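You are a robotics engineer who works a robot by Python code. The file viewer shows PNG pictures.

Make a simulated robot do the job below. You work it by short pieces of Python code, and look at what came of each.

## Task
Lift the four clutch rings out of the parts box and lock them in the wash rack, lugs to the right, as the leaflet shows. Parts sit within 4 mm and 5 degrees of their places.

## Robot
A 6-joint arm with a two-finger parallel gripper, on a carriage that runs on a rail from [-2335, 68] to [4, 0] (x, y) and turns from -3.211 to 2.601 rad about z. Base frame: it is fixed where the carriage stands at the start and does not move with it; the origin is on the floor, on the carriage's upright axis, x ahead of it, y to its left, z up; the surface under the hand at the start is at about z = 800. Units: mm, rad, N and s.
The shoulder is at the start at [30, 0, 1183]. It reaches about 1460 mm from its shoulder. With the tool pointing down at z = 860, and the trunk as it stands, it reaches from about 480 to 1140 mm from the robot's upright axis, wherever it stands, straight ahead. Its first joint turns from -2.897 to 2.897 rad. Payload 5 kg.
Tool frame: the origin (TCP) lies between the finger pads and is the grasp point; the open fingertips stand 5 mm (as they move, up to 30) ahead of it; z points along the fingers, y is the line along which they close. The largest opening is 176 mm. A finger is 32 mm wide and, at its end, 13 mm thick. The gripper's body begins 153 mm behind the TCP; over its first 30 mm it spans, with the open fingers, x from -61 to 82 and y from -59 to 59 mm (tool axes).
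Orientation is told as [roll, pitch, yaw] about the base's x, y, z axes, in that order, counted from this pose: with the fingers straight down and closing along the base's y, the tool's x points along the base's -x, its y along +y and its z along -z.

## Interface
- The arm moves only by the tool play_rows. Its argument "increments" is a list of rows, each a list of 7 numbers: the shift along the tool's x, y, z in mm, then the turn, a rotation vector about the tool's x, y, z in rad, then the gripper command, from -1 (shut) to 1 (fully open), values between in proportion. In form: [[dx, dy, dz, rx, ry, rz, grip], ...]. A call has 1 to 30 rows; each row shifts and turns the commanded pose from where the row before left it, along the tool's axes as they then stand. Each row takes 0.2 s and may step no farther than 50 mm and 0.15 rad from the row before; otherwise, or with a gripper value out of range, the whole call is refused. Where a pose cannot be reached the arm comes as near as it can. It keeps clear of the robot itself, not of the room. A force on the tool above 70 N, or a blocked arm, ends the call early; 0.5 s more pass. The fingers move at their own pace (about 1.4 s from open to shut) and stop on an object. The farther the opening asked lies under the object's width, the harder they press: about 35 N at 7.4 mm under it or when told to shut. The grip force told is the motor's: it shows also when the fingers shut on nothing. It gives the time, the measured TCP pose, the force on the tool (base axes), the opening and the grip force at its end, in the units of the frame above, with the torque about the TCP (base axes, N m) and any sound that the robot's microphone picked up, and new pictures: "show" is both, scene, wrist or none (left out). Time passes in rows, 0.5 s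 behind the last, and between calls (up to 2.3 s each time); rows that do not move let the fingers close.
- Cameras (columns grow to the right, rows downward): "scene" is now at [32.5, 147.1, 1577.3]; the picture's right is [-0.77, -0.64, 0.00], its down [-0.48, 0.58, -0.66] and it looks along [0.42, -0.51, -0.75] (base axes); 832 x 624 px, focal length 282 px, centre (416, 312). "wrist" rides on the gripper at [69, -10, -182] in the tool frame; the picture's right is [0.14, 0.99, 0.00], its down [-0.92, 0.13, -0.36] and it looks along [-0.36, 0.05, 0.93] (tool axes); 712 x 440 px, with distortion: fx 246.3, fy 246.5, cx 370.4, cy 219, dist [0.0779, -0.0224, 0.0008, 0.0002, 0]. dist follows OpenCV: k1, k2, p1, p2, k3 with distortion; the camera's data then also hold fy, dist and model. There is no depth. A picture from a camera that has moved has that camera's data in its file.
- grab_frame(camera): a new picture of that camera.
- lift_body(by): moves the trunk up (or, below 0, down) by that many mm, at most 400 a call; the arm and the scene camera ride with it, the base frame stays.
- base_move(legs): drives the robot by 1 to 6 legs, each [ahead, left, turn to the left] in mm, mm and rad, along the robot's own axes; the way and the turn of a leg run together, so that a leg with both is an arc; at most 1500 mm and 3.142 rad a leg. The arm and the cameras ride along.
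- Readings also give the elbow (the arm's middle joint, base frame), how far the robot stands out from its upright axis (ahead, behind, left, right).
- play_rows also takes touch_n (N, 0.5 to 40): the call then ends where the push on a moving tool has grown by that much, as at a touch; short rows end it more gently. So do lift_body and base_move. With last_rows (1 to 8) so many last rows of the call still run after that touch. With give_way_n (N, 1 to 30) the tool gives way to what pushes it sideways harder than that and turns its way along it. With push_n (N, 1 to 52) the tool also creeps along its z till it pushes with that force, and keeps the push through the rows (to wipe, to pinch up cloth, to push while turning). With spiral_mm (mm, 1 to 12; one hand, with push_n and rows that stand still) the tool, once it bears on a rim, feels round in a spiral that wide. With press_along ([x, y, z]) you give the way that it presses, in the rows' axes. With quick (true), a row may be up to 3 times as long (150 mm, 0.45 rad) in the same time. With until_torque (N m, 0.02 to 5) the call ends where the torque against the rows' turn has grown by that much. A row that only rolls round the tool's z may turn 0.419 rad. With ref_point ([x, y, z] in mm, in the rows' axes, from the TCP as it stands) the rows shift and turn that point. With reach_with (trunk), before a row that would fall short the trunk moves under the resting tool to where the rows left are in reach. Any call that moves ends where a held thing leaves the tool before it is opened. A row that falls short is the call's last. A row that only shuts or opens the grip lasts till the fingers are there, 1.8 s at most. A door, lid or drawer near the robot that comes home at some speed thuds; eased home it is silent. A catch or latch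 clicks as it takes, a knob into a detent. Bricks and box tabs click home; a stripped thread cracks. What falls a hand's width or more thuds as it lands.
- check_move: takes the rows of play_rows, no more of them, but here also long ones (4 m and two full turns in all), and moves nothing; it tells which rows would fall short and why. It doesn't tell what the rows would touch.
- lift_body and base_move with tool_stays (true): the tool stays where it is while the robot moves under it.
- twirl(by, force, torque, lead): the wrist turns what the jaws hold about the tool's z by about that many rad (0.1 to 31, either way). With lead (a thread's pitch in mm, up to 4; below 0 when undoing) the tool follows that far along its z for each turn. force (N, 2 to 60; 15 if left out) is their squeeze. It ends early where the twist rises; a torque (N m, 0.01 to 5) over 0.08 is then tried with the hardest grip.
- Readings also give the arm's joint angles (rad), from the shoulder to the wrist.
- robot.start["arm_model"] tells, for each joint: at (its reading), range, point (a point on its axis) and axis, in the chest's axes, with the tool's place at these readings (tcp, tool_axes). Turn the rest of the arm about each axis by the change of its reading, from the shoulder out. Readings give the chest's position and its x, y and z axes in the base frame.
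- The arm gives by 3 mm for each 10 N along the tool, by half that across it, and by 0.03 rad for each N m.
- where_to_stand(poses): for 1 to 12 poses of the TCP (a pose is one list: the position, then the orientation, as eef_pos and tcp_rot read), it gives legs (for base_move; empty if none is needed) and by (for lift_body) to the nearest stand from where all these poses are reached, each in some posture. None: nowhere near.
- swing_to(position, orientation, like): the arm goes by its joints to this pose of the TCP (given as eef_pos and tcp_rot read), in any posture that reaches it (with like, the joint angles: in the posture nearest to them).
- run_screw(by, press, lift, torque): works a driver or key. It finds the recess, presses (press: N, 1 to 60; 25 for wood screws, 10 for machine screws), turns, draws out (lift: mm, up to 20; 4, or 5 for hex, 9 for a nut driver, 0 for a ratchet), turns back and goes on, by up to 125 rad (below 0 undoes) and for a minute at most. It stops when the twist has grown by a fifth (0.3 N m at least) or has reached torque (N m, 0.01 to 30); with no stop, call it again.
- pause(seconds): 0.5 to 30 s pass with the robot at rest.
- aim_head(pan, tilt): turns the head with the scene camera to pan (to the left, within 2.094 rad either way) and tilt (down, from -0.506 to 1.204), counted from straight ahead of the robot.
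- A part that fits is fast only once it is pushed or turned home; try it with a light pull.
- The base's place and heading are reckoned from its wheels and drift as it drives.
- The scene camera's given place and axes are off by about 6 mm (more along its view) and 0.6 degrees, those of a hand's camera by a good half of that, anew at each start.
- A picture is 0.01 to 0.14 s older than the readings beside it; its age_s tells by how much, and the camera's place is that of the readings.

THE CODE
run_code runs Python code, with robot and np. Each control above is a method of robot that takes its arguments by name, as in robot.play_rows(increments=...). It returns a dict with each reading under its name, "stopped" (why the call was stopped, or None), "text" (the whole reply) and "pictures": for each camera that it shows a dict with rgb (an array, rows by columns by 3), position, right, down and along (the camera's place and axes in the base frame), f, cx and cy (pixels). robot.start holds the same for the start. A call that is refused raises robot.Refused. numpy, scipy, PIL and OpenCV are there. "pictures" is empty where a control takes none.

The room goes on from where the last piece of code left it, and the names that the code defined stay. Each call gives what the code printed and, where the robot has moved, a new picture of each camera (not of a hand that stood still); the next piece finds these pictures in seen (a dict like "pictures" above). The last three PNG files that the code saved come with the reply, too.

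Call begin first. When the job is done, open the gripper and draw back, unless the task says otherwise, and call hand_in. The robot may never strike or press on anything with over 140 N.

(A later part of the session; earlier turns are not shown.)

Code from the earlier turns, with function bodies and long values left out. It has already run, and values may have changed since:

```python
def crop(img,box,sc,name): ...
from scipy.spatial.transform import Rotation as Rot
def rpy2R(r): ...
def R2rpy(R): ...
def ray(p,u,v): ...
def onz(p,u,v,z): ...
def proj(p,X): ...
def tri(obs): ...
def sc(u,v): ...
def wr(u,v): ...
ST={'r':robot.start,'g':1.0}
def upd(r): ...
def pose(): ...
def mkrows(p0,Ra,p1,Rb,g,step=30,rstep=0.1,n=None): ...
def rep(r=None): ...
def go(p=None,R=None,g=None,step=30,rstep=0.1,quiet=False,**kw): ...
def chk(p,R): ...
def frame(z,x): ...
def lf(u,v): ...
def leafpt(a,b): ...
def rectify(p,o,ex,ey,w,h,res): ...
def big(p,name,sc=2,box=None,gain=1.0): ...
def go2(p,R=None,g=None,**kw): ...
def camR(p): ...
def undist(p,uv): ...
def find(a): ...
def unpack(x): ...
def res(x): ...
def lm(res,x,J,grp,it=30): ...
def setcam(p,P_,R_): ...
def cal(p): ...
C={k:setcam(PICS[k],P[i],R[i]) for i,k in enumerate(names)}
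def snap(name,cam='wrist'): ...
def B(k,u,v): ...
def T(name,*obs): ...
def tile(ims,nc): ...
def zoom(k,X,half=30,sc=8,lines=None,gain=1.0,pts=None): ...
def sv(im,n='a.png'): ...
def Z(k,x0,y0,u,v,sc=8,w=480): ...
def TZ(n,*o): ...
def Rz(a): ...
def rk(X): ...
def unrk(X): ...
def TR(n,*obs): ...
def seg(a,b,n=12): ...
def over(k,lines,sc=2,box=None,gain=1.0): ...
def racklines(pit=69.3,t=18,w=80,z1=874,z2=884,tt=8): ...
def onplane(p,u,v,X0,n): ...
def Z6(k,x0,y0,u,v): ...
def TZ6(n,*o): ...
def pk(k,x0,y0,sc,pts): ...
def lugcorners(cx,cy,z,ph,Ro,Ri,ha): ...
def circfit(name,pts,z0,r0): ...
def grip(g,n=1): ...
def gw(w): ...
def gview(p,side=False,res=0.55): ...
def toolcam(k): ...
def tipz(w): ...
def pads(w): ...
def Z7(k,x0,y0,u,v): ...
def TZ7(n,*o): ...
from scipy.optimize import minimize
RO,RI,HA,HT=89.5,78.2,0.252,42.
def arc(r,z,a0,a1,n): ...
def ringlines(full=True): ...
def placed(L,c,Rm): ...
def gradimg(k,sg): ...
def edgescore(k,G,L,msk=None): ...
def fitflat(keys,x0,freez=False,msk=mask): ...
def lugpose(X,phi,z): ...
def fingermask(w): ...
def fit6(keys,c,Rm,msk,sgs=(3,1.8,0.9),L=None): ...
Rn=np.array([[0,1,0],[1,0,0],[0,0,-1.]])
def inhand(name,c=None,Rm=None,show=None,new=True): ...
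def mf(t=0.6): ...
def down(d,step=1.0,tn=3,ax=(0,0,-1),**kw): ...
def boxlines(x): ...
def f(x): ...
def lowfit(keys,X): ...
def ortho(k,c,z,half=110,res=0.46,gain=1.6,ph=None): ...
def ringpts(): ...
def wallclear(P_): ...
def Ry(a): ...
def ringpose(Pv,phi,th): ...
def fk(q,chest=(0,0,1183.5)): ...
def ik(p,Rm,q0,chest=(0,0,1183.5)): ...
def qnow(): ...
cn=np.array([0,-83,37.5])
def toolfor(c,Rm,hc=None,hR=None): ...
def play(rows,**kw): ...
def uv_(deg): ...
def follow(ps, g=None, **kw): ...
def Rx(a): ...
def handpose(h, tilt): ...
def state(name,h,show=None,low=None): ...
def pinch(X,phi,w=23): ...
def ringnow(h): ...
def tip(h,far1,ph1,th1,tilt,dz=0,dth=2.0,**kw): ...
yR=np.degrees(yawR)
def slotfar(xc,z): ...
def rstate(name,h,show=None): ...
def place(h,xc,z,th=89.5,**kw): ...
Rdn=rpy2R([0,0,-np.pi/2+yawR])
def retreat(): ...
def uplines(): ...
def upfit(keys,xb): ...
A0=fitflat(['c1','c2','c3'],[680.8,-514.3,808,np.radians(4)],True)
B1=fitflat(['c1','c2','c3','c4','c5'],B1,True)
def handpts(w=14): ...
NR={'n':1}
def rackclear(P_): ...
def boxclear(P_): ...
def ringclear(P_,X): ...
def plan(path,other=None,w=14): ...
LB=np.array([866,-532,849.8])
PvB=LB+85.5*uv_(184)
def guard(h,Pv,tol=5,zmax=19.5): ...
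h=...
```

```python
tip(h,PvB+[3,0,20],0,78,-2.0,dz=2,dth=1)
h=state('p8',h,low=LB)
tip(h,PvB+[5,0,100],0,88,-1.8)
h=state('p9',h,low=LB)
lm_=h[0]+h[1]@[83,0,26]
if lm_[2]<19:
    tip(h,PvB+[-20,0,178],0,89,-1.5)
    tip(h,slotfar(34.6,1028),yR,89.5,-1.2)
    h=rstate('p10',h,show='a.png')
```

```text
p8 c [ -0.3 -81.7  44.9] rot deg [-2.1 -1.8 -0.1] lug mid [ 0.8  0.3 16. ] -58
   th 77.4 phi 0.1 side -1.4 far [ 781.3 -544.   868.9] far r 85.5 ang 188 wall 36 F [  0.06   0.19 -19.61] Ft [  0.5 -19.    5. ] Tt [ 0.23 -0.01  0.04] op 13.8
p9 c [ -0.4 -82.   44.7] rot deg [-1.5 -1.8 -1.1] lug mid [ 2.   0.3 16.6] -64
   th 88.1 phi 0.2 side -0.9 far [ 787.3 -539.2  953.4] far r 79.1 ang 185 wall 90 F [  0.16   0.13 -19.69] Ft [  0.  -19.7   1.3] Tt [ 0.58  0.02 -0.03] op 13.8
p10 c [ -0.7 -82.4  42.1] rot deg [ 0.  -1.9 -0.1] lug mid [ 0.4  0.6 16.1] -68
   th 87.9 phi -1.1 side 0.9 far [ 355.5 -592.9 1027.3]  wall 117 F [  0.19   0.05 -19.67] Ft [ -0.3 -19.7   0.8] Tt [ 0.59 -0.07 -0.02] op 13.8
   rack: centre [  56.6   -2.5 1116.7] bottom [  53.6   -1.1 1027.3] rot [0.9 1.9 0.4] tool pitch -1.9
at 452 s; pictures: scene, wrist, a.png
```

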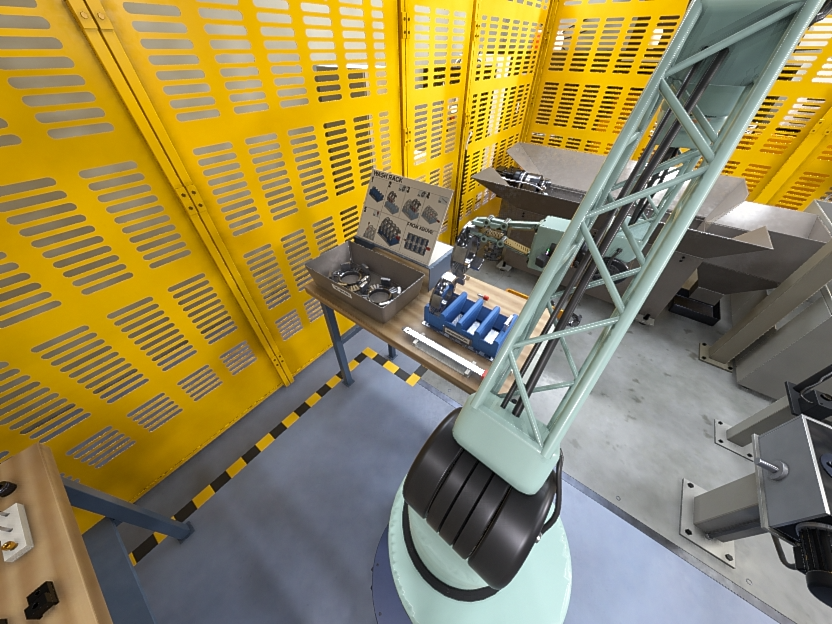

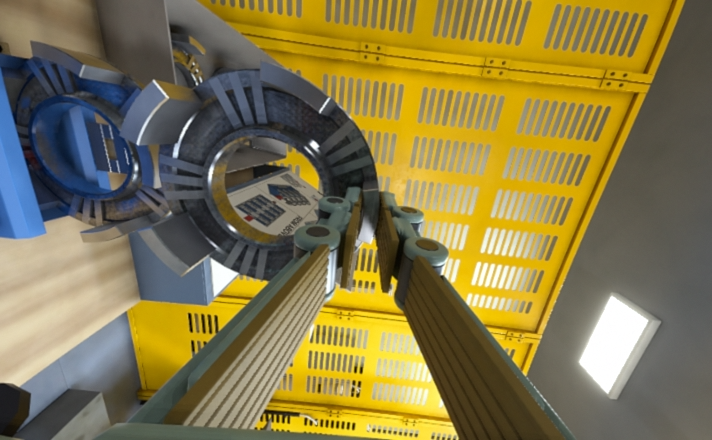

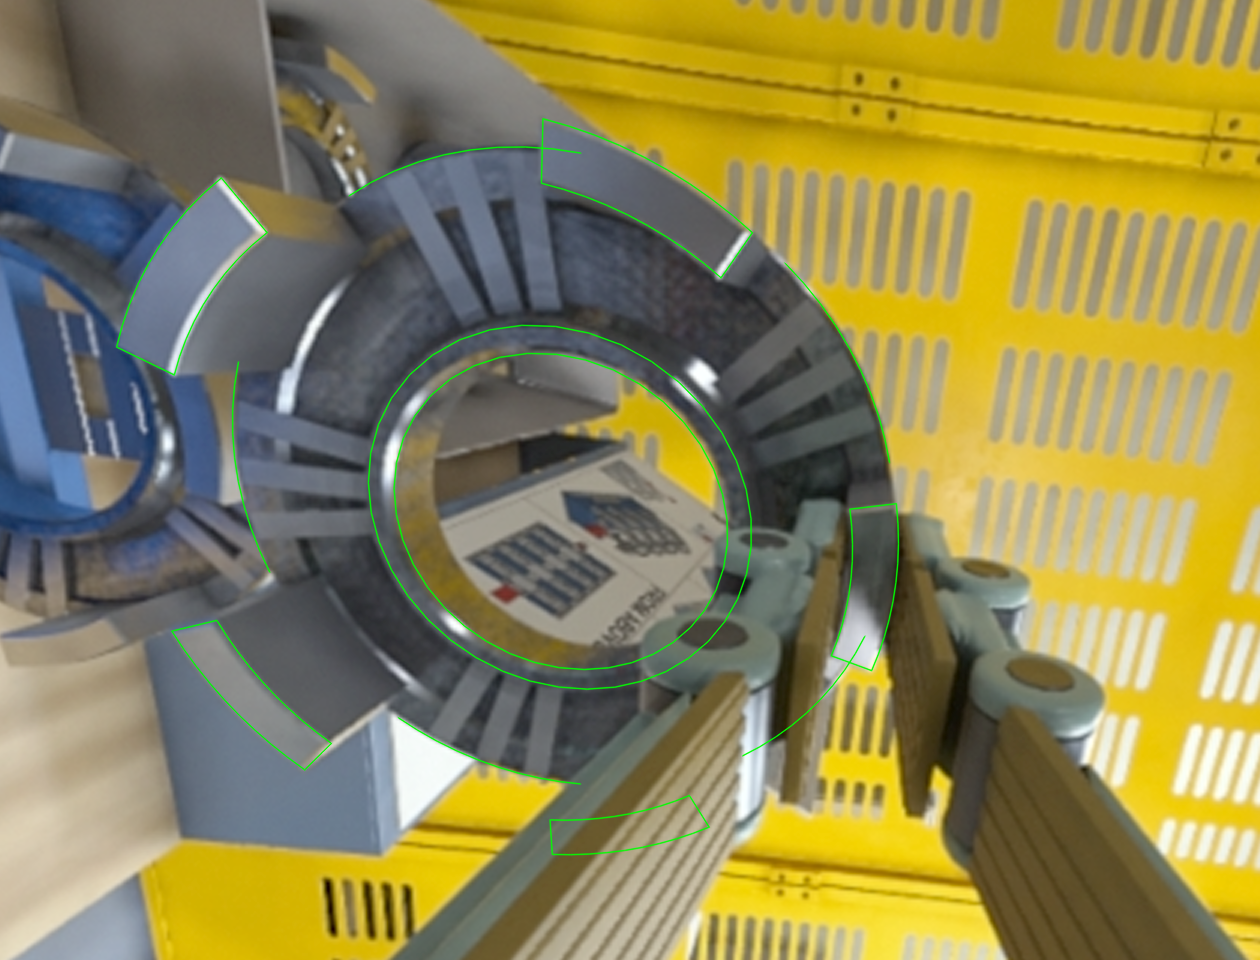

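```python
def seat(h,xc):
    place(h,xc,905,step=6,touch_n=5)
    if ST['r']['stopped']: raise RuntimeError('touch above')
    h=rstate('q1',h)
    place(h,xc,895,step=6,touch_n=5)
    h=rstate('q2',h,show='a.png')
    place(h,xc,860,step=3,touch_n=5)
    if ST['r']['stopped']: rep();raise RuntimeError('touch at entry')
    place(h,xc,828,step=3,touch_n=5)
    if ST['r']['stopped']: rep();raise RuntimeError('touch in slot')
    mf();print(unrk(pose()[0]+pose()[1]@h[0]))
    down(14,0.7,12);Fm=mf()
    for i in range(4):
        if Fm[2]>-3: break
        down(min(3,-Fm[2]*0.15+0.3),0.5,None);Fm=mf()
    print('centre by hand',unrk(pose()[0]+pose()[1]@h[0]))
    return h
h=seat(h,34.6+0.8)
```

```text
q1 c [ -1.1 -82.6  41.3] rot deg [-0.4 -1.7 -0.7] lug mid [ 0.7  0.2 14.7] -65
   th 89.5 phi -1.2 side -0.3 far [ 358.  -592.   902.7]  wall -229 F [ -0.13   0.37 -19.73] Ft [  0.3 -19.7   0.1] Tt [ 0.6  -0.   -0.02] op 13.8
   rack: centre [ 56.5   0.4 992.2] bottom [ 56.1  -0.1 902.7] rot [-0.3  0.3  0.2] tool pitch -0.7
q2 c [ -1.1 -82.2  40.9] rot deg [-0.2 -1.3 -0.1] lug mid [-0.3  0.6 14.6] -67
   th 89.6 phi -1.0 side 0.3 far [ 358.3 -591.1  897. ]  wall -231 F [  0.09  -0.33 -19.61] Ft [ -0.5 -19.6   0.3] Tt [ 0.64  0.04 -0.03] op 13.8
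   rack: centre [ 56.8   0.3 986.5] bottom [ 56.4   0.7 897. ] rot [0.3 0.3 0.4] tool pitch -0.5
mean F [0.16, 0.02, -19.63] T [-0.02, 0.54, 0.06] pos [318.6, -592.5, 999.5] rot [1.56, 0.004, -1.572] op 13.8 gf 34.8
[ 56.774  -1.463 916.811]
pos [317.8, -590.8, 990.8] rot [1.564, 0.002, -1.573] F [1.5, 0.9, -14.5] T [-0.11, 0.41, 0.02] op 13.8 gf 34.4 stopped in row 17: the force o
mean F [0.56, 1.29, -15.14] T [-0.04, 0.48, 0.04] pos [317.8, -590.8, 990.8] rot [1.564, 0.004, -1.571] op 13.8 gf 34.1
pos [318.0, -590.7, 990.7] rot [1.567, 0.003, -1.573] F [-2.7, -0.1, -5.6] T [-0.16, 0.36, -0.1] op 13.8 gf 34.9 
mean F [-1.67, -1.55, -5.36] T [-0.06, 0.33, -0.18] pos [318.2, -590.7, 990.7] rot [1.567, 0.003, -1.573] op 13.8 gf 34.6
pos [317.8, -590.7, 990.5] rot [1.573, 0.003, -1.573] F [-2.1, -2.6, 3.0] T [-0.1, 0.17, 0.04] op 13.8 gf 34.6 
mean F [-1.8, -1.95, 3.54] T [-0.05, 0.09, 0.23] pos [317.8, -590.7, 990.4] rot [1.575, 0.003, -1.573] op 13.8 gf 34.4
centre by hand [ 57.166   0.221 908.322]
at 473 s; pictures: scene, wrist, a.png
```

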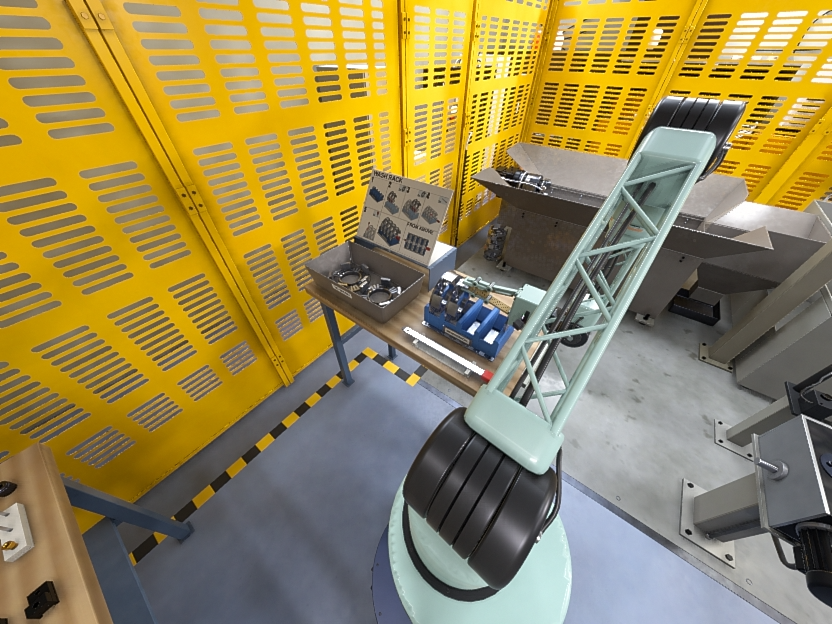

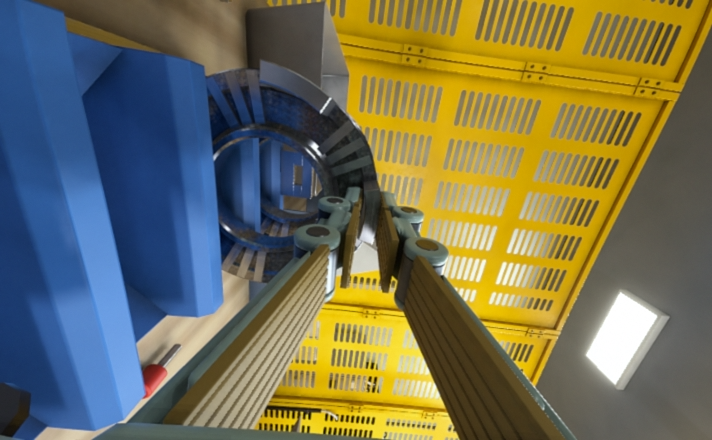

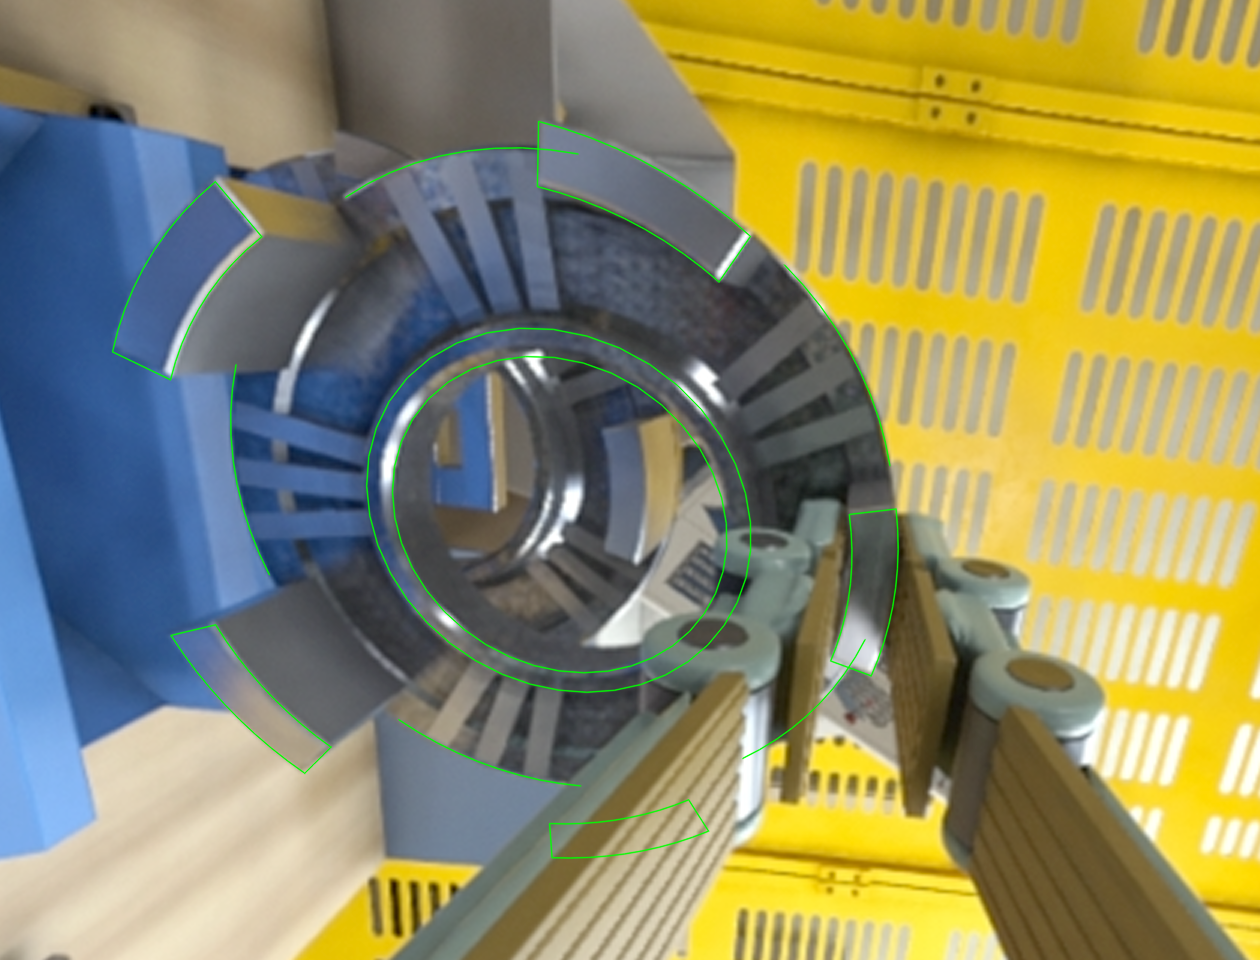

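```python
grip(gw(27),1);mf();retreat();NR['n']=2
go2(rk([0,-45,1065]),Rdn,g=1);snap('r2a')
go2(rk([50,-45,1065]),Rdn);snap('r2b')
go2(rk([110,-45,1065]),Rdn);snap('r2c')
c2,R2=upfit(['r2a','r2b','r2c'],55);c1,R1=upfit(['r2a','r2b','r2c'],123)
sv(tile([zoom(k,rk([70,0,950]),90,4,placed(uplines(),c1,R1)+placed(uplines(),c2,R2),1.2) for k in ['r2b','r2c']],2))
go([520,-580,1080],Rdn,quiet=True)
go2([720,-560,975],rpy2R([0,0,-np.pi/2]));snap('d1')
go2([800,-560,975],rpy2R([0,0,-np.pi/2]));snap('d2')
go2([870,-550,975],rpy2R([0,0,-np.pi/2]));snap('d3')
A0=fitflat(['d1','d2'],A0,True)
B0=fitflat(['d1','d2','d3'],[866,-532,806,np.radians(42)],True)
sv(over('d2',placed(ringlines(),A0[:3],Rz(A0[3]))+placed(ringlines(),B0[:3],Rz(B0[3])),3,(120,10,600,290),1.4),'b.png')
```

```text
mean F [-0.99, -0.77, 0.3] T [-0.03, 0.02, -0.02] pos [319.0, -591.5, 989.6] rot [1.559, 0.0, -1.573] op 27.3 gf 0.0
pos [301.6, -636.2, 1062.7] rot [0.0, -0.001, -1.598] F [0.8, 0.2, 0.4] op 175.7 q [1.168, 0.508, 0.0, 1.939, 0.0, 0.693, 0.429] None
pos [350.9, -638.6, 1065.1] rot [0.007, -0.004, -1.6] F [-0.1, -0.1, 0.3] op 175.7 q [1.107, 0.529, 0.0, 1.89, 0.007, 0.716, 0.485] None
pos [409.5, -639.5, 1065.5] rot [0.001, -0.005, -1.599] F [-0.4, 0.0, -0.4] op 175.7 q [1.035, 0.565, 0.0, 1.815, 0.0, 0.759, 0.564] None
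centre(base face) [ 53.7   0.5 910.2] rot [ 0.5 -1.9 -0.4] -152
centre(base face) [123.6   0.1 910.2] rot [ 0.1 -2.1  0.3] -158
pos [719.4, -560.0, 973.9] rot [0.005, -0.003, -1.566] F [0.3, 0.2, -0.4] op 175.7 q [0.682, 0.827, 0.0, 1.48, 0.002, 0.829, 0.883] None
pos [800.8, -561.3, 974.6] rot [0.006, -0.002, -1.566] F [-0.6, -0.8, 0.7] op 175.7 q [0.628, 0.913, 0.0, 1.279, 0.002, 0.942, 0.939] None
pos [870.1, -549.6, 976.2] rot [0.004, 0.004, -1.579] F [-0.7, 0.0, -0.4] op 175.7 q [0.581, 0.995, 0.0, 1.084, 0.007, 1.059, 0.993] None
[ 680.042 -516.218  805.702] 2.838660082563701 -206.217856166878
[ 867.24  -533.354  806.497] 41.314834671302805 -339.6228474549721
at 495 s; pictures: scene, wrist, a.png, b.png
```

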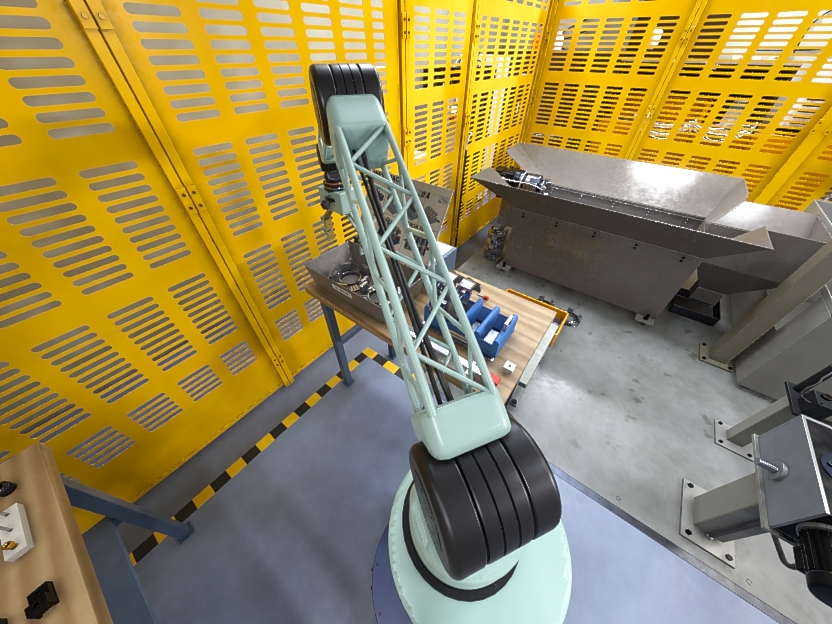

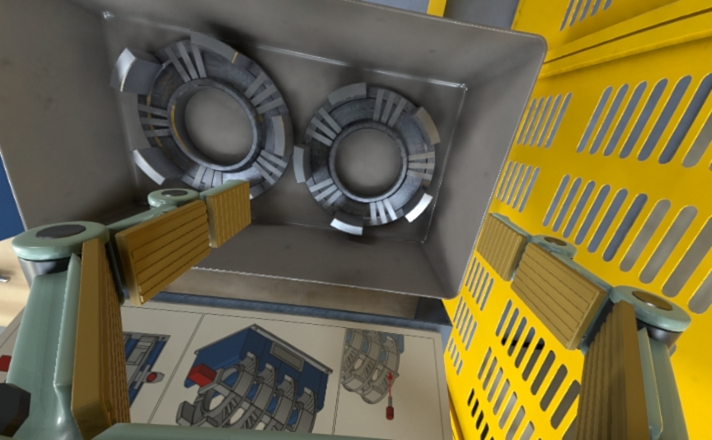

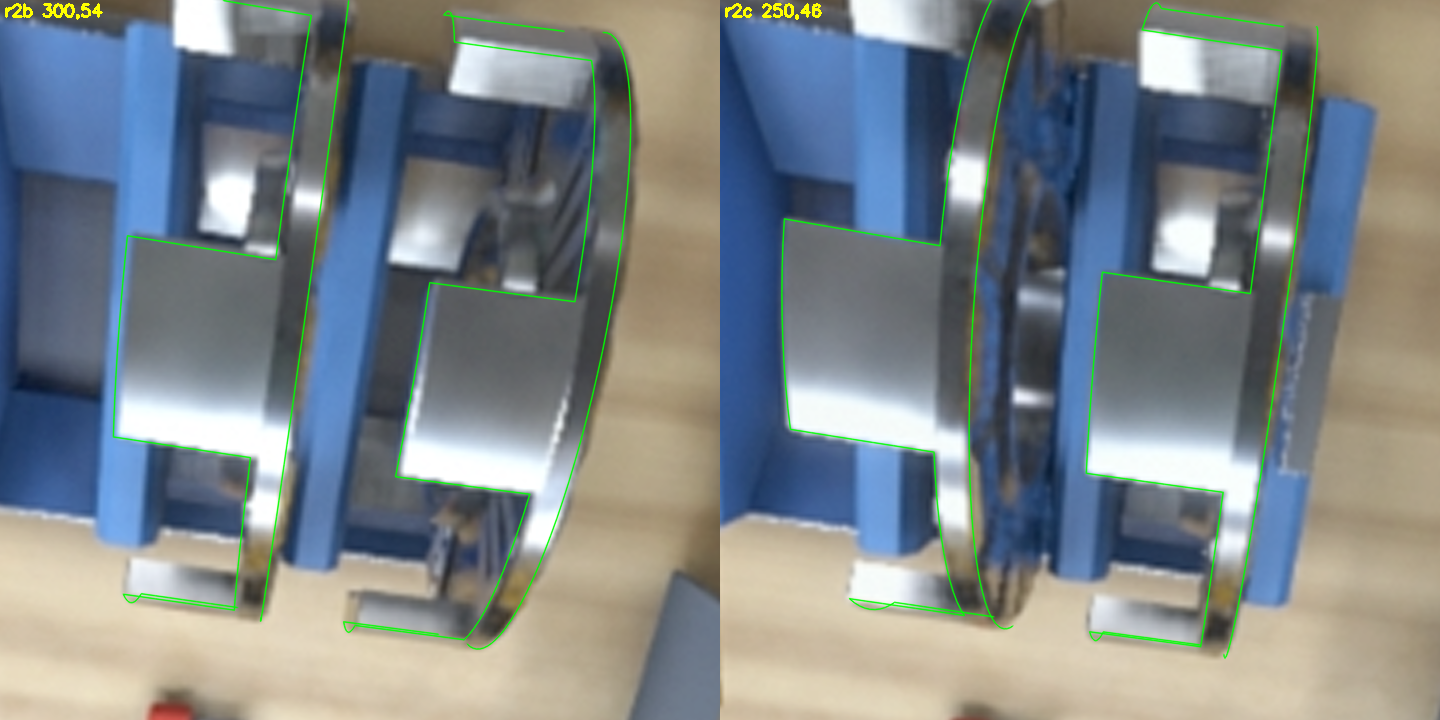

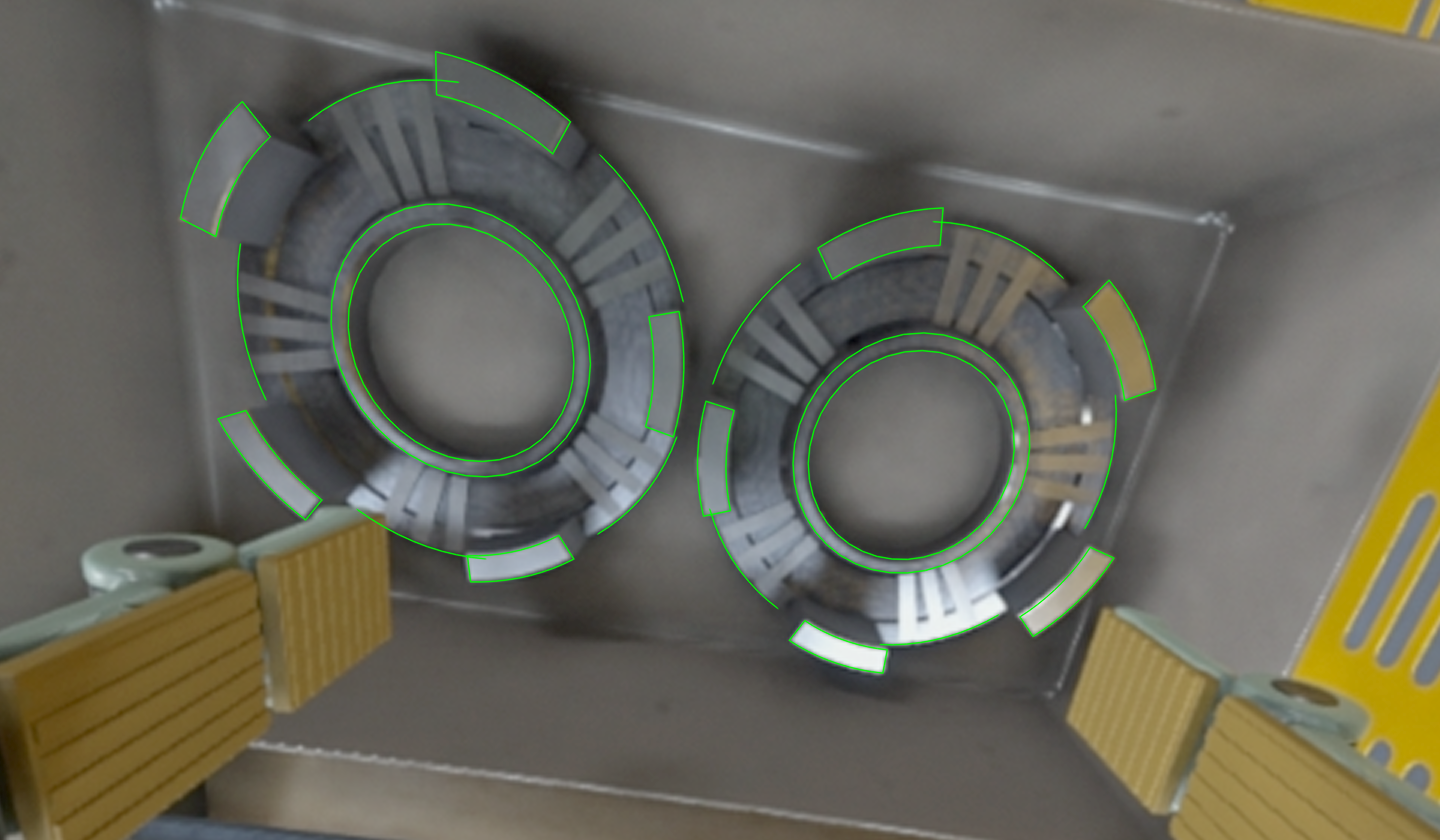

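```python
cA=np.array([A0[0],A0[1],806.3]);a0=A0[3]+3*2*np.pi/5
def spinpose(c,a): return c+83*np.array([np.cos(a),np.sin(a),0])+[0,0,41],rpy2R([0,0,a-np.pi/2-np.pi])
for da in (0,17,33):
    p,Rt=spinpose(cA+[-2,-5,0]*np.array(da/33),a0+np.radians(da));print(da,boxclear(handpts(22)@Rt.T+p))
p,Rt=spinpose(cA,a0)
go([p[0],p[1],985],Rt,g=gw(22),quiet=True);grip(gw(22))
go2(p+[0,0,45],Rt)
go(p,Rt,step=4,touch_n=4)
if not ST['r']['stopped']:
    grip(gw(14),2);grip(-1,3);mf()
    ps=[spinpose(cA+np.array([-2,-5,0])*w,a0+np.radians(34)*w) for w in np.linspace(0,1,25)]
    follow(ps,touch_n=20);mf()
    grip(gw(22),2);mf()
    go(pose()[0]+[0,0,60],step=6,touch_n=5,quiet=True)
    go2([700,-555,975],rpy2R([0,0,-np.pi/2]),g=1);grip(1);snap('d4')
    go2([760,-555,975],rpy2R([0,0,-np.pi/2]));snap('d5')
    A0=fitflat(['d4','d5'],A0+[-2,-5,0,np.radians(33)],False)
    sv(over('d4',placed(ringlines(),A0[:3],Rz(A0[3])),3,(180,10,600,290),1.4),'b.png')
```

```text
0 16.256493134060435
17 12.185218357765478
33 -0.19004281886296326
pos [614.2, -567.3, 893.6] rot [-0.002, 0.002, -0.898] F [-0.1, 0.5, -1.1] op 22.1 q [0.77, 0.833, 0.0, 1.702, -0.002, 0.609, 0.127] None
t 502.4 pos [615.6, -567.6, 846.7] rot [0.002, -0.002, -0.893] F [-1.0, 0.6, -0.8] T [-0.01, 0.0, 0.01] op 22.6 gf 0.1 q [0.771, 0.887, 0.0, 1.707, 0.002, 0.545, 0.117] stop None
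   > joints allow a turn about the tool's z of: [2.793, -3.142]
mean F [0.82, 0.94, 0.89] T [0.3, 0.17, 0.07] pos [616.0, -568.6, 846.8] rot [0.003, -0.002, -0.893] op 13.9 gf 34.3
mean F [0.16, -0.73, 1.34] T [0.02, 0.0, -0.4] pos [652.3, -599.9, 847.8] rot [0.003, 0.003, -0.311] op 13.9 gf 34.4
mean F [0.03, -0.14, 0.39] T [-0.01, 0.01, -0.04] pos [652.3, -599.9, 847.6] rot [0.001, 0.001, -0.293] op 21.9 gf 0.1
pos [699.6, -555.6, 973.7] rot [-0.002, 0.002, -1.567] F [-0.4, 0.1, 0.2] op 176.1 q [0.693, 0.806, 0.0, 1.531, 0.0, 0.806, 0.876] None
pos [760.4, -556.6, 974.8] rot [0.003, 0.001, -1.57] F [0.5, -0.9, 0.2] op 176.1 q [0.651, 0.866, 0.0, 1.386, 0.005, 0.888, 0.915] None
[ 677.212 -522.589  805.702] 35.625895941149764 -226.21616550926805
at 521 s; pictures: scene, wrist, b.png
```

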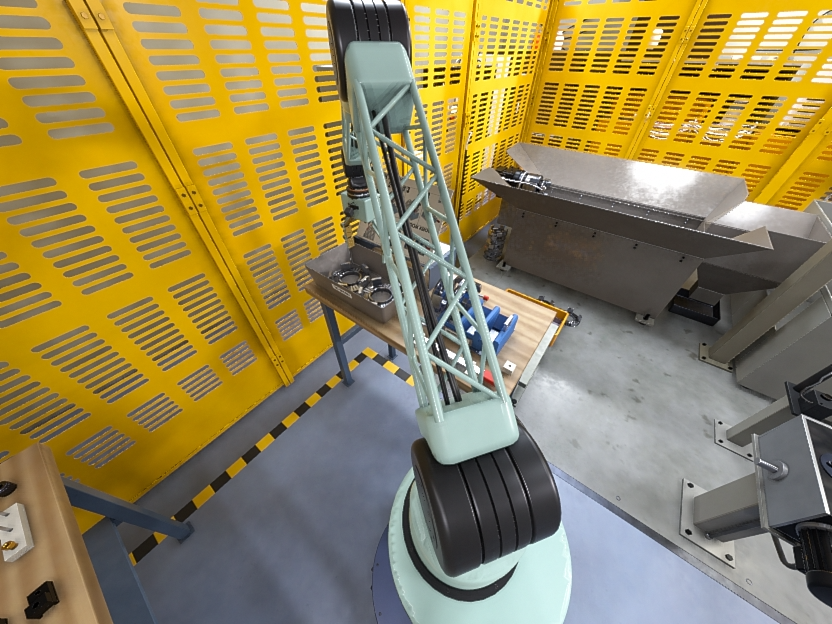

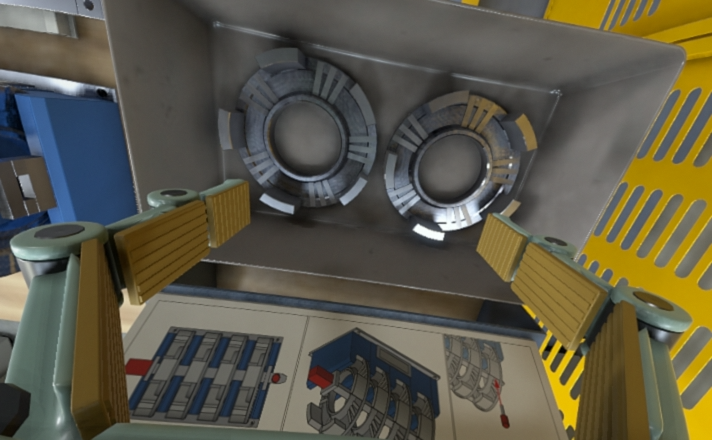

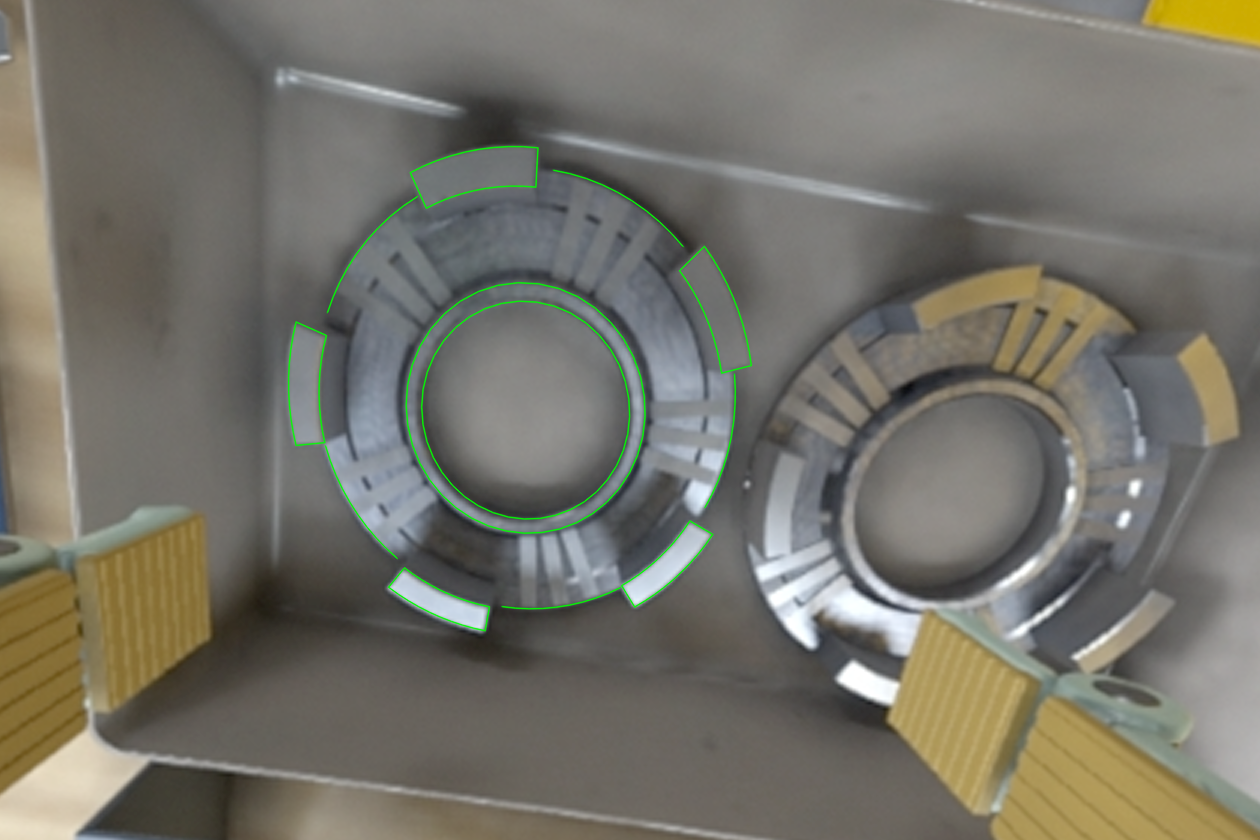

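```python
A0[2]=806.3;phA=np.degrees(A0[3]);far0=A0[:3]-RO*uv_(phA)
plan([(far0,phA,0)],B0,22)
pathA=[(far0+s_*uv_(phA)+[0,0,dz],phA,t_) for s_,dz,t_ in [(0,0,8),(0,0,18),(4,0,28),(12,0,38),(19,0,48),(25,0,58),(30,0,68),(36,20,76),(40,110,88),(45,222,89)]]
plan(pathA+[(slotfar(-34.6,1028),yR,90)],B0)
```

```text
th 0 ring: box 11 other 11 rack 157 | hand: box 24 other 18 rack 231 q [ 0.59  0.93  1.59 -0.    0.62  0.36]
th 8 ring: box 14 other 13 rack 152 | hand: box 35 other 24 rack 208 q [0.65 0.89 1.64 0.24 0.58 0.1 ]
th 18 ring: box 14 other 18 rack 145 | hand: box 48 other 38 rack 177 q [ 0.73  0.86  1.69  0.56  0.6  -0.24]
th 28 ring: box 11 other 37 rack 142 | hand: box 62 other 66 rack 146 q [ 0.81  0.84  1.72  0.83  0.68 -0.54]
th 38 ring: box 11 other 54 rack 142 | hand: box 74 other 86 rack 115 q [ 0.88  0.85  1.74  1.01  0.81 -0.75]
th 48 ring: box 10 other 70 rack 141 | hand: box 93 other 105 rack 79 q [ 0.96  0.87  1.74  1.14  0.96 -0.91]
th 58 ring: box 8 other 84 rack 138 | hand: box 87 other 125 rack 41 q [ 1.03  0.92  1.73  1.22  1.12 -1.02]
th 68 ring: box 5 other 96 rack 136 | hand: box 71 other 143 rack 4 q [ 1.09  0.98  1.71  1.27  1.29 -1.1 ]
th 76 ring: box 9 other 107 rack 135 | hand: box 72 other 170 rack 0 q [ 1.13  1.01  1.69  1.3   1.43 -1.13]
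th 88 ring: box 36 other 145 rack 132 | hand: box 130 other 259 rack 35 q [ 1.18  1.    1.67  1.35  1.65 -1.11]
th 89 ring: box 132 other 221 rack 158 | hand: box 235 other 358 rack 143 q [ 1.18  0.86  1.68  1.37  1.69 -0.99]
th 90 ring: box 282 other 522 rack 38 | hand: box 380 other 600 rack 184 q [ 1.76  0.7   2.24  1.41  1.6  -1.37]
at 521 s; pictures: none, as the robot has not moved
```

```python
specA=[(0,0,8),(0,0,18),(8,0,28),(24,0,38),(44,0,48),(64,0,57),(76,0,66),(80,25,72),(84,80,80),(86,150,88),(86,222,89)]
pathA=[(far0+s_*uv_(phA)+[0,0,dz],phA,t_) for s_,dz,t_ in specA]
plan(pathA+[(slotfar(-34.6,1028),yR,90)],B0)
```

```text
th 8 ring: box 14 other 13 rack 152 | hand: box 35 other 24 rack 208 q [0.65 0.89 1.64 0.24 0.58 0.1 ]
th 18 ring: box 14 other 18 rack 145 | hand: box 48 other 38 rack 177 q [ 0.73  0.86  1.69  0.56  0.6  -0.24]
th 28 ring: box 14 other 34 rack 145 | hand: box 60 other 65 rack 150 q [ 0.8   0.84  1.72  0.83  0.68 -0.53]
th 38 ring: box 21 other 46 rack 152 | hand: box 67 other 80 rack 124 q [ 0.87  0.85  1.74  1.02  0.8  -0.75]
th 48 ring: box 30 other 51 rack 162 | hand: box 80 other 94 rack 95 q [ 0.93  0.87  1.74  1.16  0.94 -0.9 ]
th 57 ring: box 32 other 50 rack 172 | hand: box 87 other 105 rack 65 q [ 0.97  0.91  1.74  1.25  1.08 -1.01]
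th 66 ring: box 35 other 52 rack 177 | hand: box 75 other 117 rack 28 q [ 1.02  0.96  1.73  1.31  1.23 -1.09]
th 72 ring: box 43 other 65 rack 175 | hand: box 85 other 147 rack 24 q [ 1.06  0.97  1.72  1.34  1.34 -1.11]
th 80 ring: box 54 other 93 rack 172 | hand: box 118 other 206 rack 41 q [ 1.1   0.96  1.71  1.36  1.48 -1.1 ]
th 88 ring: box 90 other 141 rack 174 | hand: box 164 other 277 rack 76 q [ 1.13  0.94  1.7   1.4   1.63 -1.08]
th 89 ring: box 146 other 203 rack 193 | hand: box 232 other 346 rack 144 q [ 1.13  0.86  1.71  1.41  1.66 -1.  ]
th 90 ring: box 282 other 522 rack 38 | hand: box 380 other 600 rack 184 q [ 1.76  0.7   2.24  1.41  1.6  -1.37]
at 521 s; pictures: none, as the robot has not moved
```

```python
ag=pinch(A0,35,22)
h=state('p0',(cn,Rn))
f0,ph0,_=ringnow(h);f0[2]=806.3
for s_,th,tl,dz in [(0,8,-1.5,3),(0,18,-1.5,0),(8,28,-1.5,0),(24,38,-1.5,0),(44,48,-1.5,0),(64,57,-1.5,0)]:
    Pv=f0+s_*uv_(ph0)
    tip(h,Pv,ph0,th,tl,dz=dz,dth=1)
    h=state('p%d'%th,h,show='a.png');guard(h,Pv,tol=8,zmax=17)
```

```text
pos [743.3, -474.7, 883.8] rot [-0.002, 0.001, -0.954] F [0.4, 0.2, 0.4] op 22.5 q [0.586, 0.885, 0.0, 1.592, -0.002, 0.665, 0.368] None
pos [743.9, -474.7, 843.1] rot [-0.002, 0.001, -0.944] F [0.9, 0.1, 0.0] T [0.0, 0.01, 0.03] op 22.5 gf 0.0 stopped in row 6: the force on
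pos [744.7, -473.9, 843.0] rot [-0.002, 0.001, -0.944] F [0.1, -0.3, 1.0] T [-0.01, 0.07, -0.02] op 22.5 gf 0.1 
p0 c [ -0.6 -82.3  37. ] rot deg [-0.3 -0.2 -0.2] lug mid [-0.3  0.6 10.5] -88
   th 0.1 phi 35.7 side -0.2 far [ 604.1 -574.8  806.8]  wall 11 F [-0.95 -1.12  0.4 ] Ft [-0.4 -1.4 -0.4] Tt [ 0.04  0.11 -0.11] op 13.8
p8 c [ -0.5 -82.2  38.6] rot deg [-0.7  0.2 -0. ] lug mid [-0.6  0.5 11.6] -83
   th 7.1 phi 35.7 side 0.1 far [ 605.9 -575.   807.6]  wall 16 F [ 0.64  0.18 -9.73] Ft [-0.2 -0.5  9.7] Tt [ 0.02  0.06 -0.02] op 13.6
p18 c [ -0.5 -82.4  40.1] rot deg [-0.3  0.1 -0.3] lug mid [-0.1  0.4 13.6] -79
   th 17.1 phi 35.9 side -0.1 far [ 604.5 -575.7  806.1]  wall 14 F [ 1.5   0.88 -9.7 ] Ft [-0.1 -1.2  9.8] Tt [-0.03 -0.02 -0.05] op 13.6
p28 c [ -0.5 -81.8  42.2] rot deg [-1.8  0.2 -0.2] lug mid [-0.3  0.3 13.6] -76
   th 27.9 phi 35.9 side -0.1 far [ 608.4 -571.   805.9]  wall 12 F [ -0.78  -1.98 -11.77] Ft [-1.1 -6.8  9.8] Tt [ 0.16 -0.14 -0.09] op 13.6
p38 c [ -0.7 -81.9  42.7] rot deg [-2.   0.2 -0.2] lug mid [-0.5  0.1 13.8] -74
   th 38.5 phi 35.7 side 0.4 far [ 624.9 -559.   805.3]  wall 21 F [ -0.08  -0.09 -10.97] Ft [-0.1 -6.6  8.7] Tt [0.12 0.17 0.01] op 13.6
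p48 c [ -0.6 -82.6  44.7] rot deg [-1.3  0.1 -0.4] lug mid [-0.1 -0.2 16.9] -65
   th 47.8 phi 35.6 side -0.5 far [ 641.9 -550.1  805.5]  wall 31 F [ -0.48  -1.02 -12.53] Ft [-0.5 -9.8  7.9] Tt [ 0.13  0.05 -0.04] op 13.6
p57 c [ -0.4 -83.5  46.7] rot deg [-0.4  0.4 -0.4] lug mid [-0.  -0.7 20.1] -59
   th 56.2 phi 35.6 side 0.3 far [ 655.  -536.7  805.4]  wall 30 F [ -0.29  -0.72 -16.35] Ft [ -0.5 -13.9   8.7] Tt [-0.1   0.04 -0.08] op 13.6
Traceback (most recent call last):
  File "code70", line 8, in <module>
    h=state('p%d'%th,h,show='a.png');guard(h,Pv,tol=8,zmax=17)
                                     ~~~~~^^^^^^^^^^^^^^^^^^^^
  File "code63", line 5, in guard
    if lm_[2]>zmax or ST['r']['opening']>15.5 or np.linalg.norm(far-Pv)>tol+2: raise RuntimeError('check: %s %s'%(far-Pv,lm_))
                                                                               ^^^^^^^^^^^^^^^^^^^^^^^^^^^^^^^^^^^^^^^^^^^^^^^
RuntimeError: check: [-1.125  0.736 -0.873] [-0.034 -0.707 20.096]
at 550 s; pictures: scene, wrist, a.png
```

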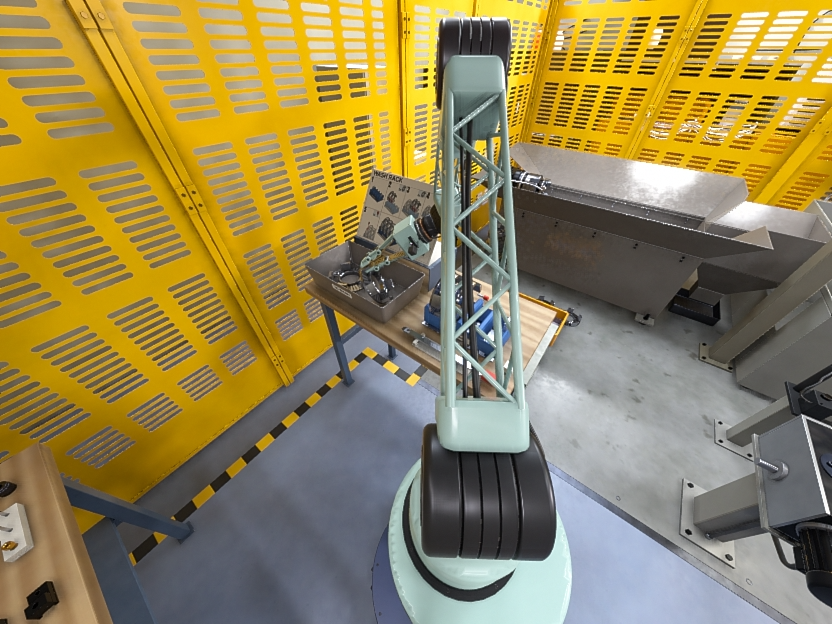

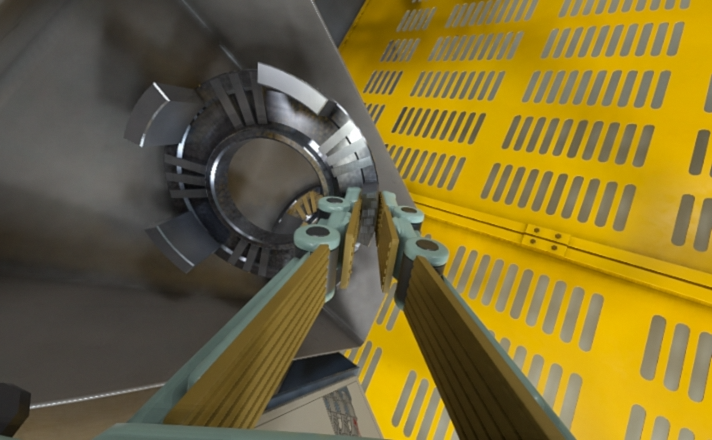

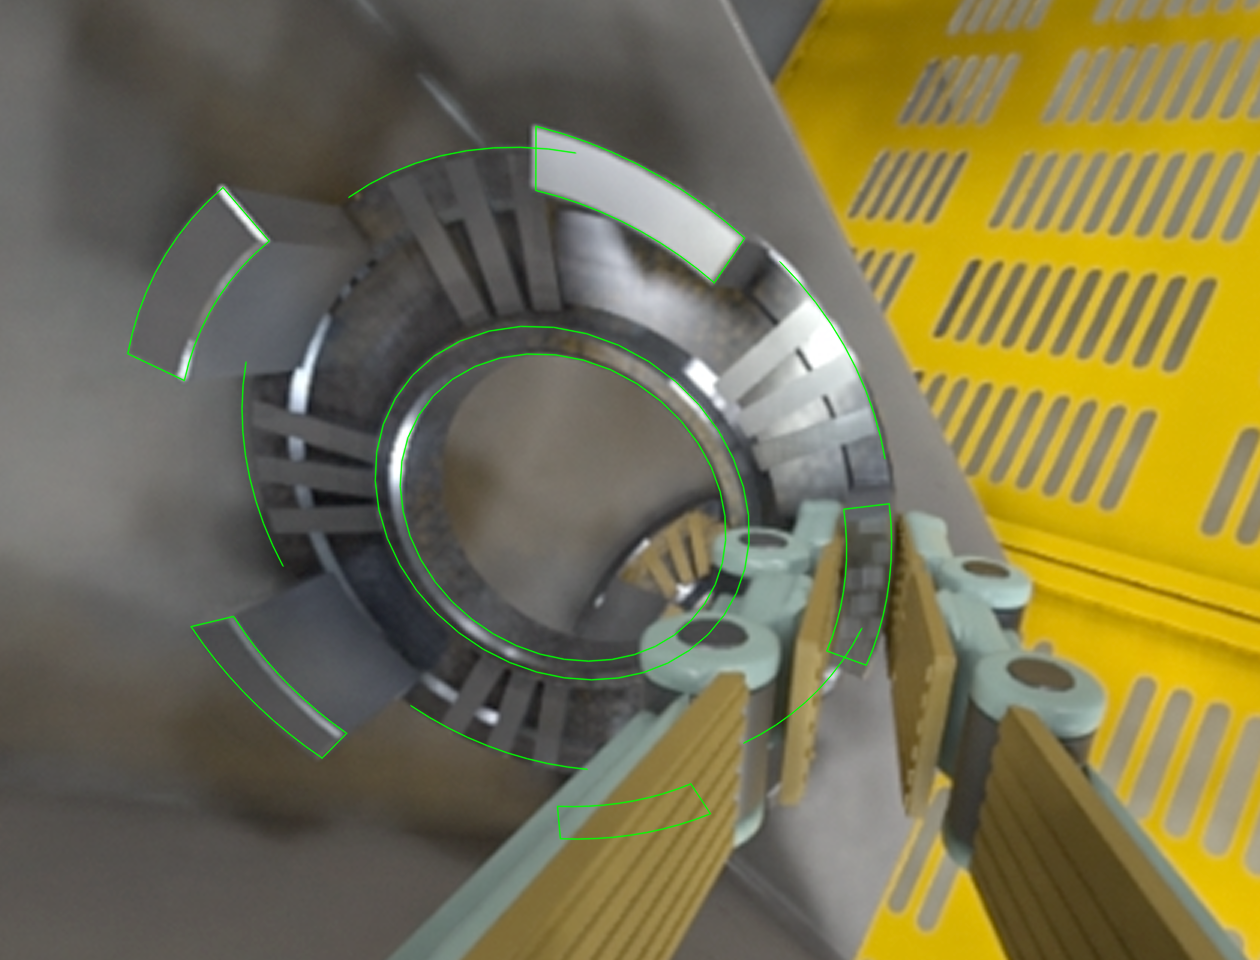

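```python
def riblines(da,w):
    L=[]
    for i in range(5):
        for j in(-1,0,1):
            a=i*2*np.pi/5+np.pi/5+j*da
            for s_ in(-1,1): L.append(seg([54,s_*w,8.4],[86,s_*w,8.4],5)@Rz(a).T)
    return L
best=[]
Gs={k:gradimg(k,0.8) for k in ['box2','d1','d2']}
Bx=[865.632,-530.259,850.183]
for da in np.arange(0.14,0.22,0.005):
    for w in np.arange(2,4.6,0.25):
        best.append((edgescore('box2',Gs['box2'],placed(riblines(da,w),np.array([669.13,-526.96,850.1]),Rz(np.radians(100.39))))+edgescore('d2',Gs['d2'],placed(riblines(da,w),B0[:3],Rz(B0[3]))),da,w))
best.sort(reverse=True);print(best[:3]);RIB=best[0][1:]
LFULL=ringlines()+riblines(*RIB)
def inhand(name,c=None,Rm=None,show=None,new=True):
    if new: snap(name)
    k='t_'+name;C[k]=toolcam(name);msk=fingermask(ST['r']['opening'])
    lm_=c+Rm@[83,0,26];x=np.r_[lm_[0],lm_[2],np.degrees(Rot.from_matrix(Rm@Rn.T).as_rotvec())]
    def ap(x):
        R2=Rot.from_rotvec(np.radians(x[2:])).as_matrix()@Rn;return np.array([x[0],0.4,x[1]])-R2@[83,0,26],R2
    for sg in (2,1.3,0.8):
        G=gradimg(k,sg)
        for it in range(2):
            o=minimize(lambda x:-edgescore(k,G,placed(LFULL,*ap(x)),msk),x,method='Nelder-Mead',options=dict(initial_simplex=x+np.r_[np.zeros((1,5)),np.diag([.6,1.2,.7,.7,.5])*sg],xatol=0.03,fatol=0.01));x=o.x
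    c,Rm=ap(x)
    print(name,'c',c.round(1),'rot deg',x[2:].round(1),'lug x,z',x[:2].round(1),round(o.fun))
    if show: sv(over(k,placed(LFULL,c,Rm),3,(80,20,500,340),1.3),show)
    return c,Rm
h=(cn,Rn)
for k in ['p0','p8','p18','p28','p38','p48','p57']: h=inhand(k,*h,new=False,show='a.png')
```

```text
[(np.float64(78.13895794029162), np.float64(0.17500000000000004), np.float64(3.5)), (np.float64(77.90142736470446), np.float64(0.17500000000000004), np.float64(3.75)), (np.float64(77.36050401840812), np.float64(0.18000000000000005), np.float64(3.5))]
p0 c [ -0.6 -82.4  37.1] rot deg [-0.3 -0.1 -0.2] lug x,z [-0.2 10.6] -126
p8 c [ -0.6 -82.3  38.7] rot deg [-0.6  0.2 -0.1] lug x,z [-0.5 11.9] -114
p18 c [ -0.6 -82.5  39.9] rot deg [-0.2  0.2 -0.4] lug x,z [-0.1 13.6] -112
p28 c [ -0.6 -81.7  41.8] rot deg [-1.8  0.6 -0.3] lug x,z [-0.5 13.2] -121
p38 c [ -0.6 -81.7  42.3] rot deg [-1.9  0.3 -0.2] lug x,z [-0.4 13.7] -109
p48 c [ -0.4 -81.7  43.1] rot deg [-2.   0.5 -0.3] lug x,z [-0.3 14.3] -101
p57 c [ -0.4 -81.5  43.5] rot deg [-2.3  0.7 -0.2] lug x,z [-0.5 14.2] -94
at 550 s; pictures: a.png
```

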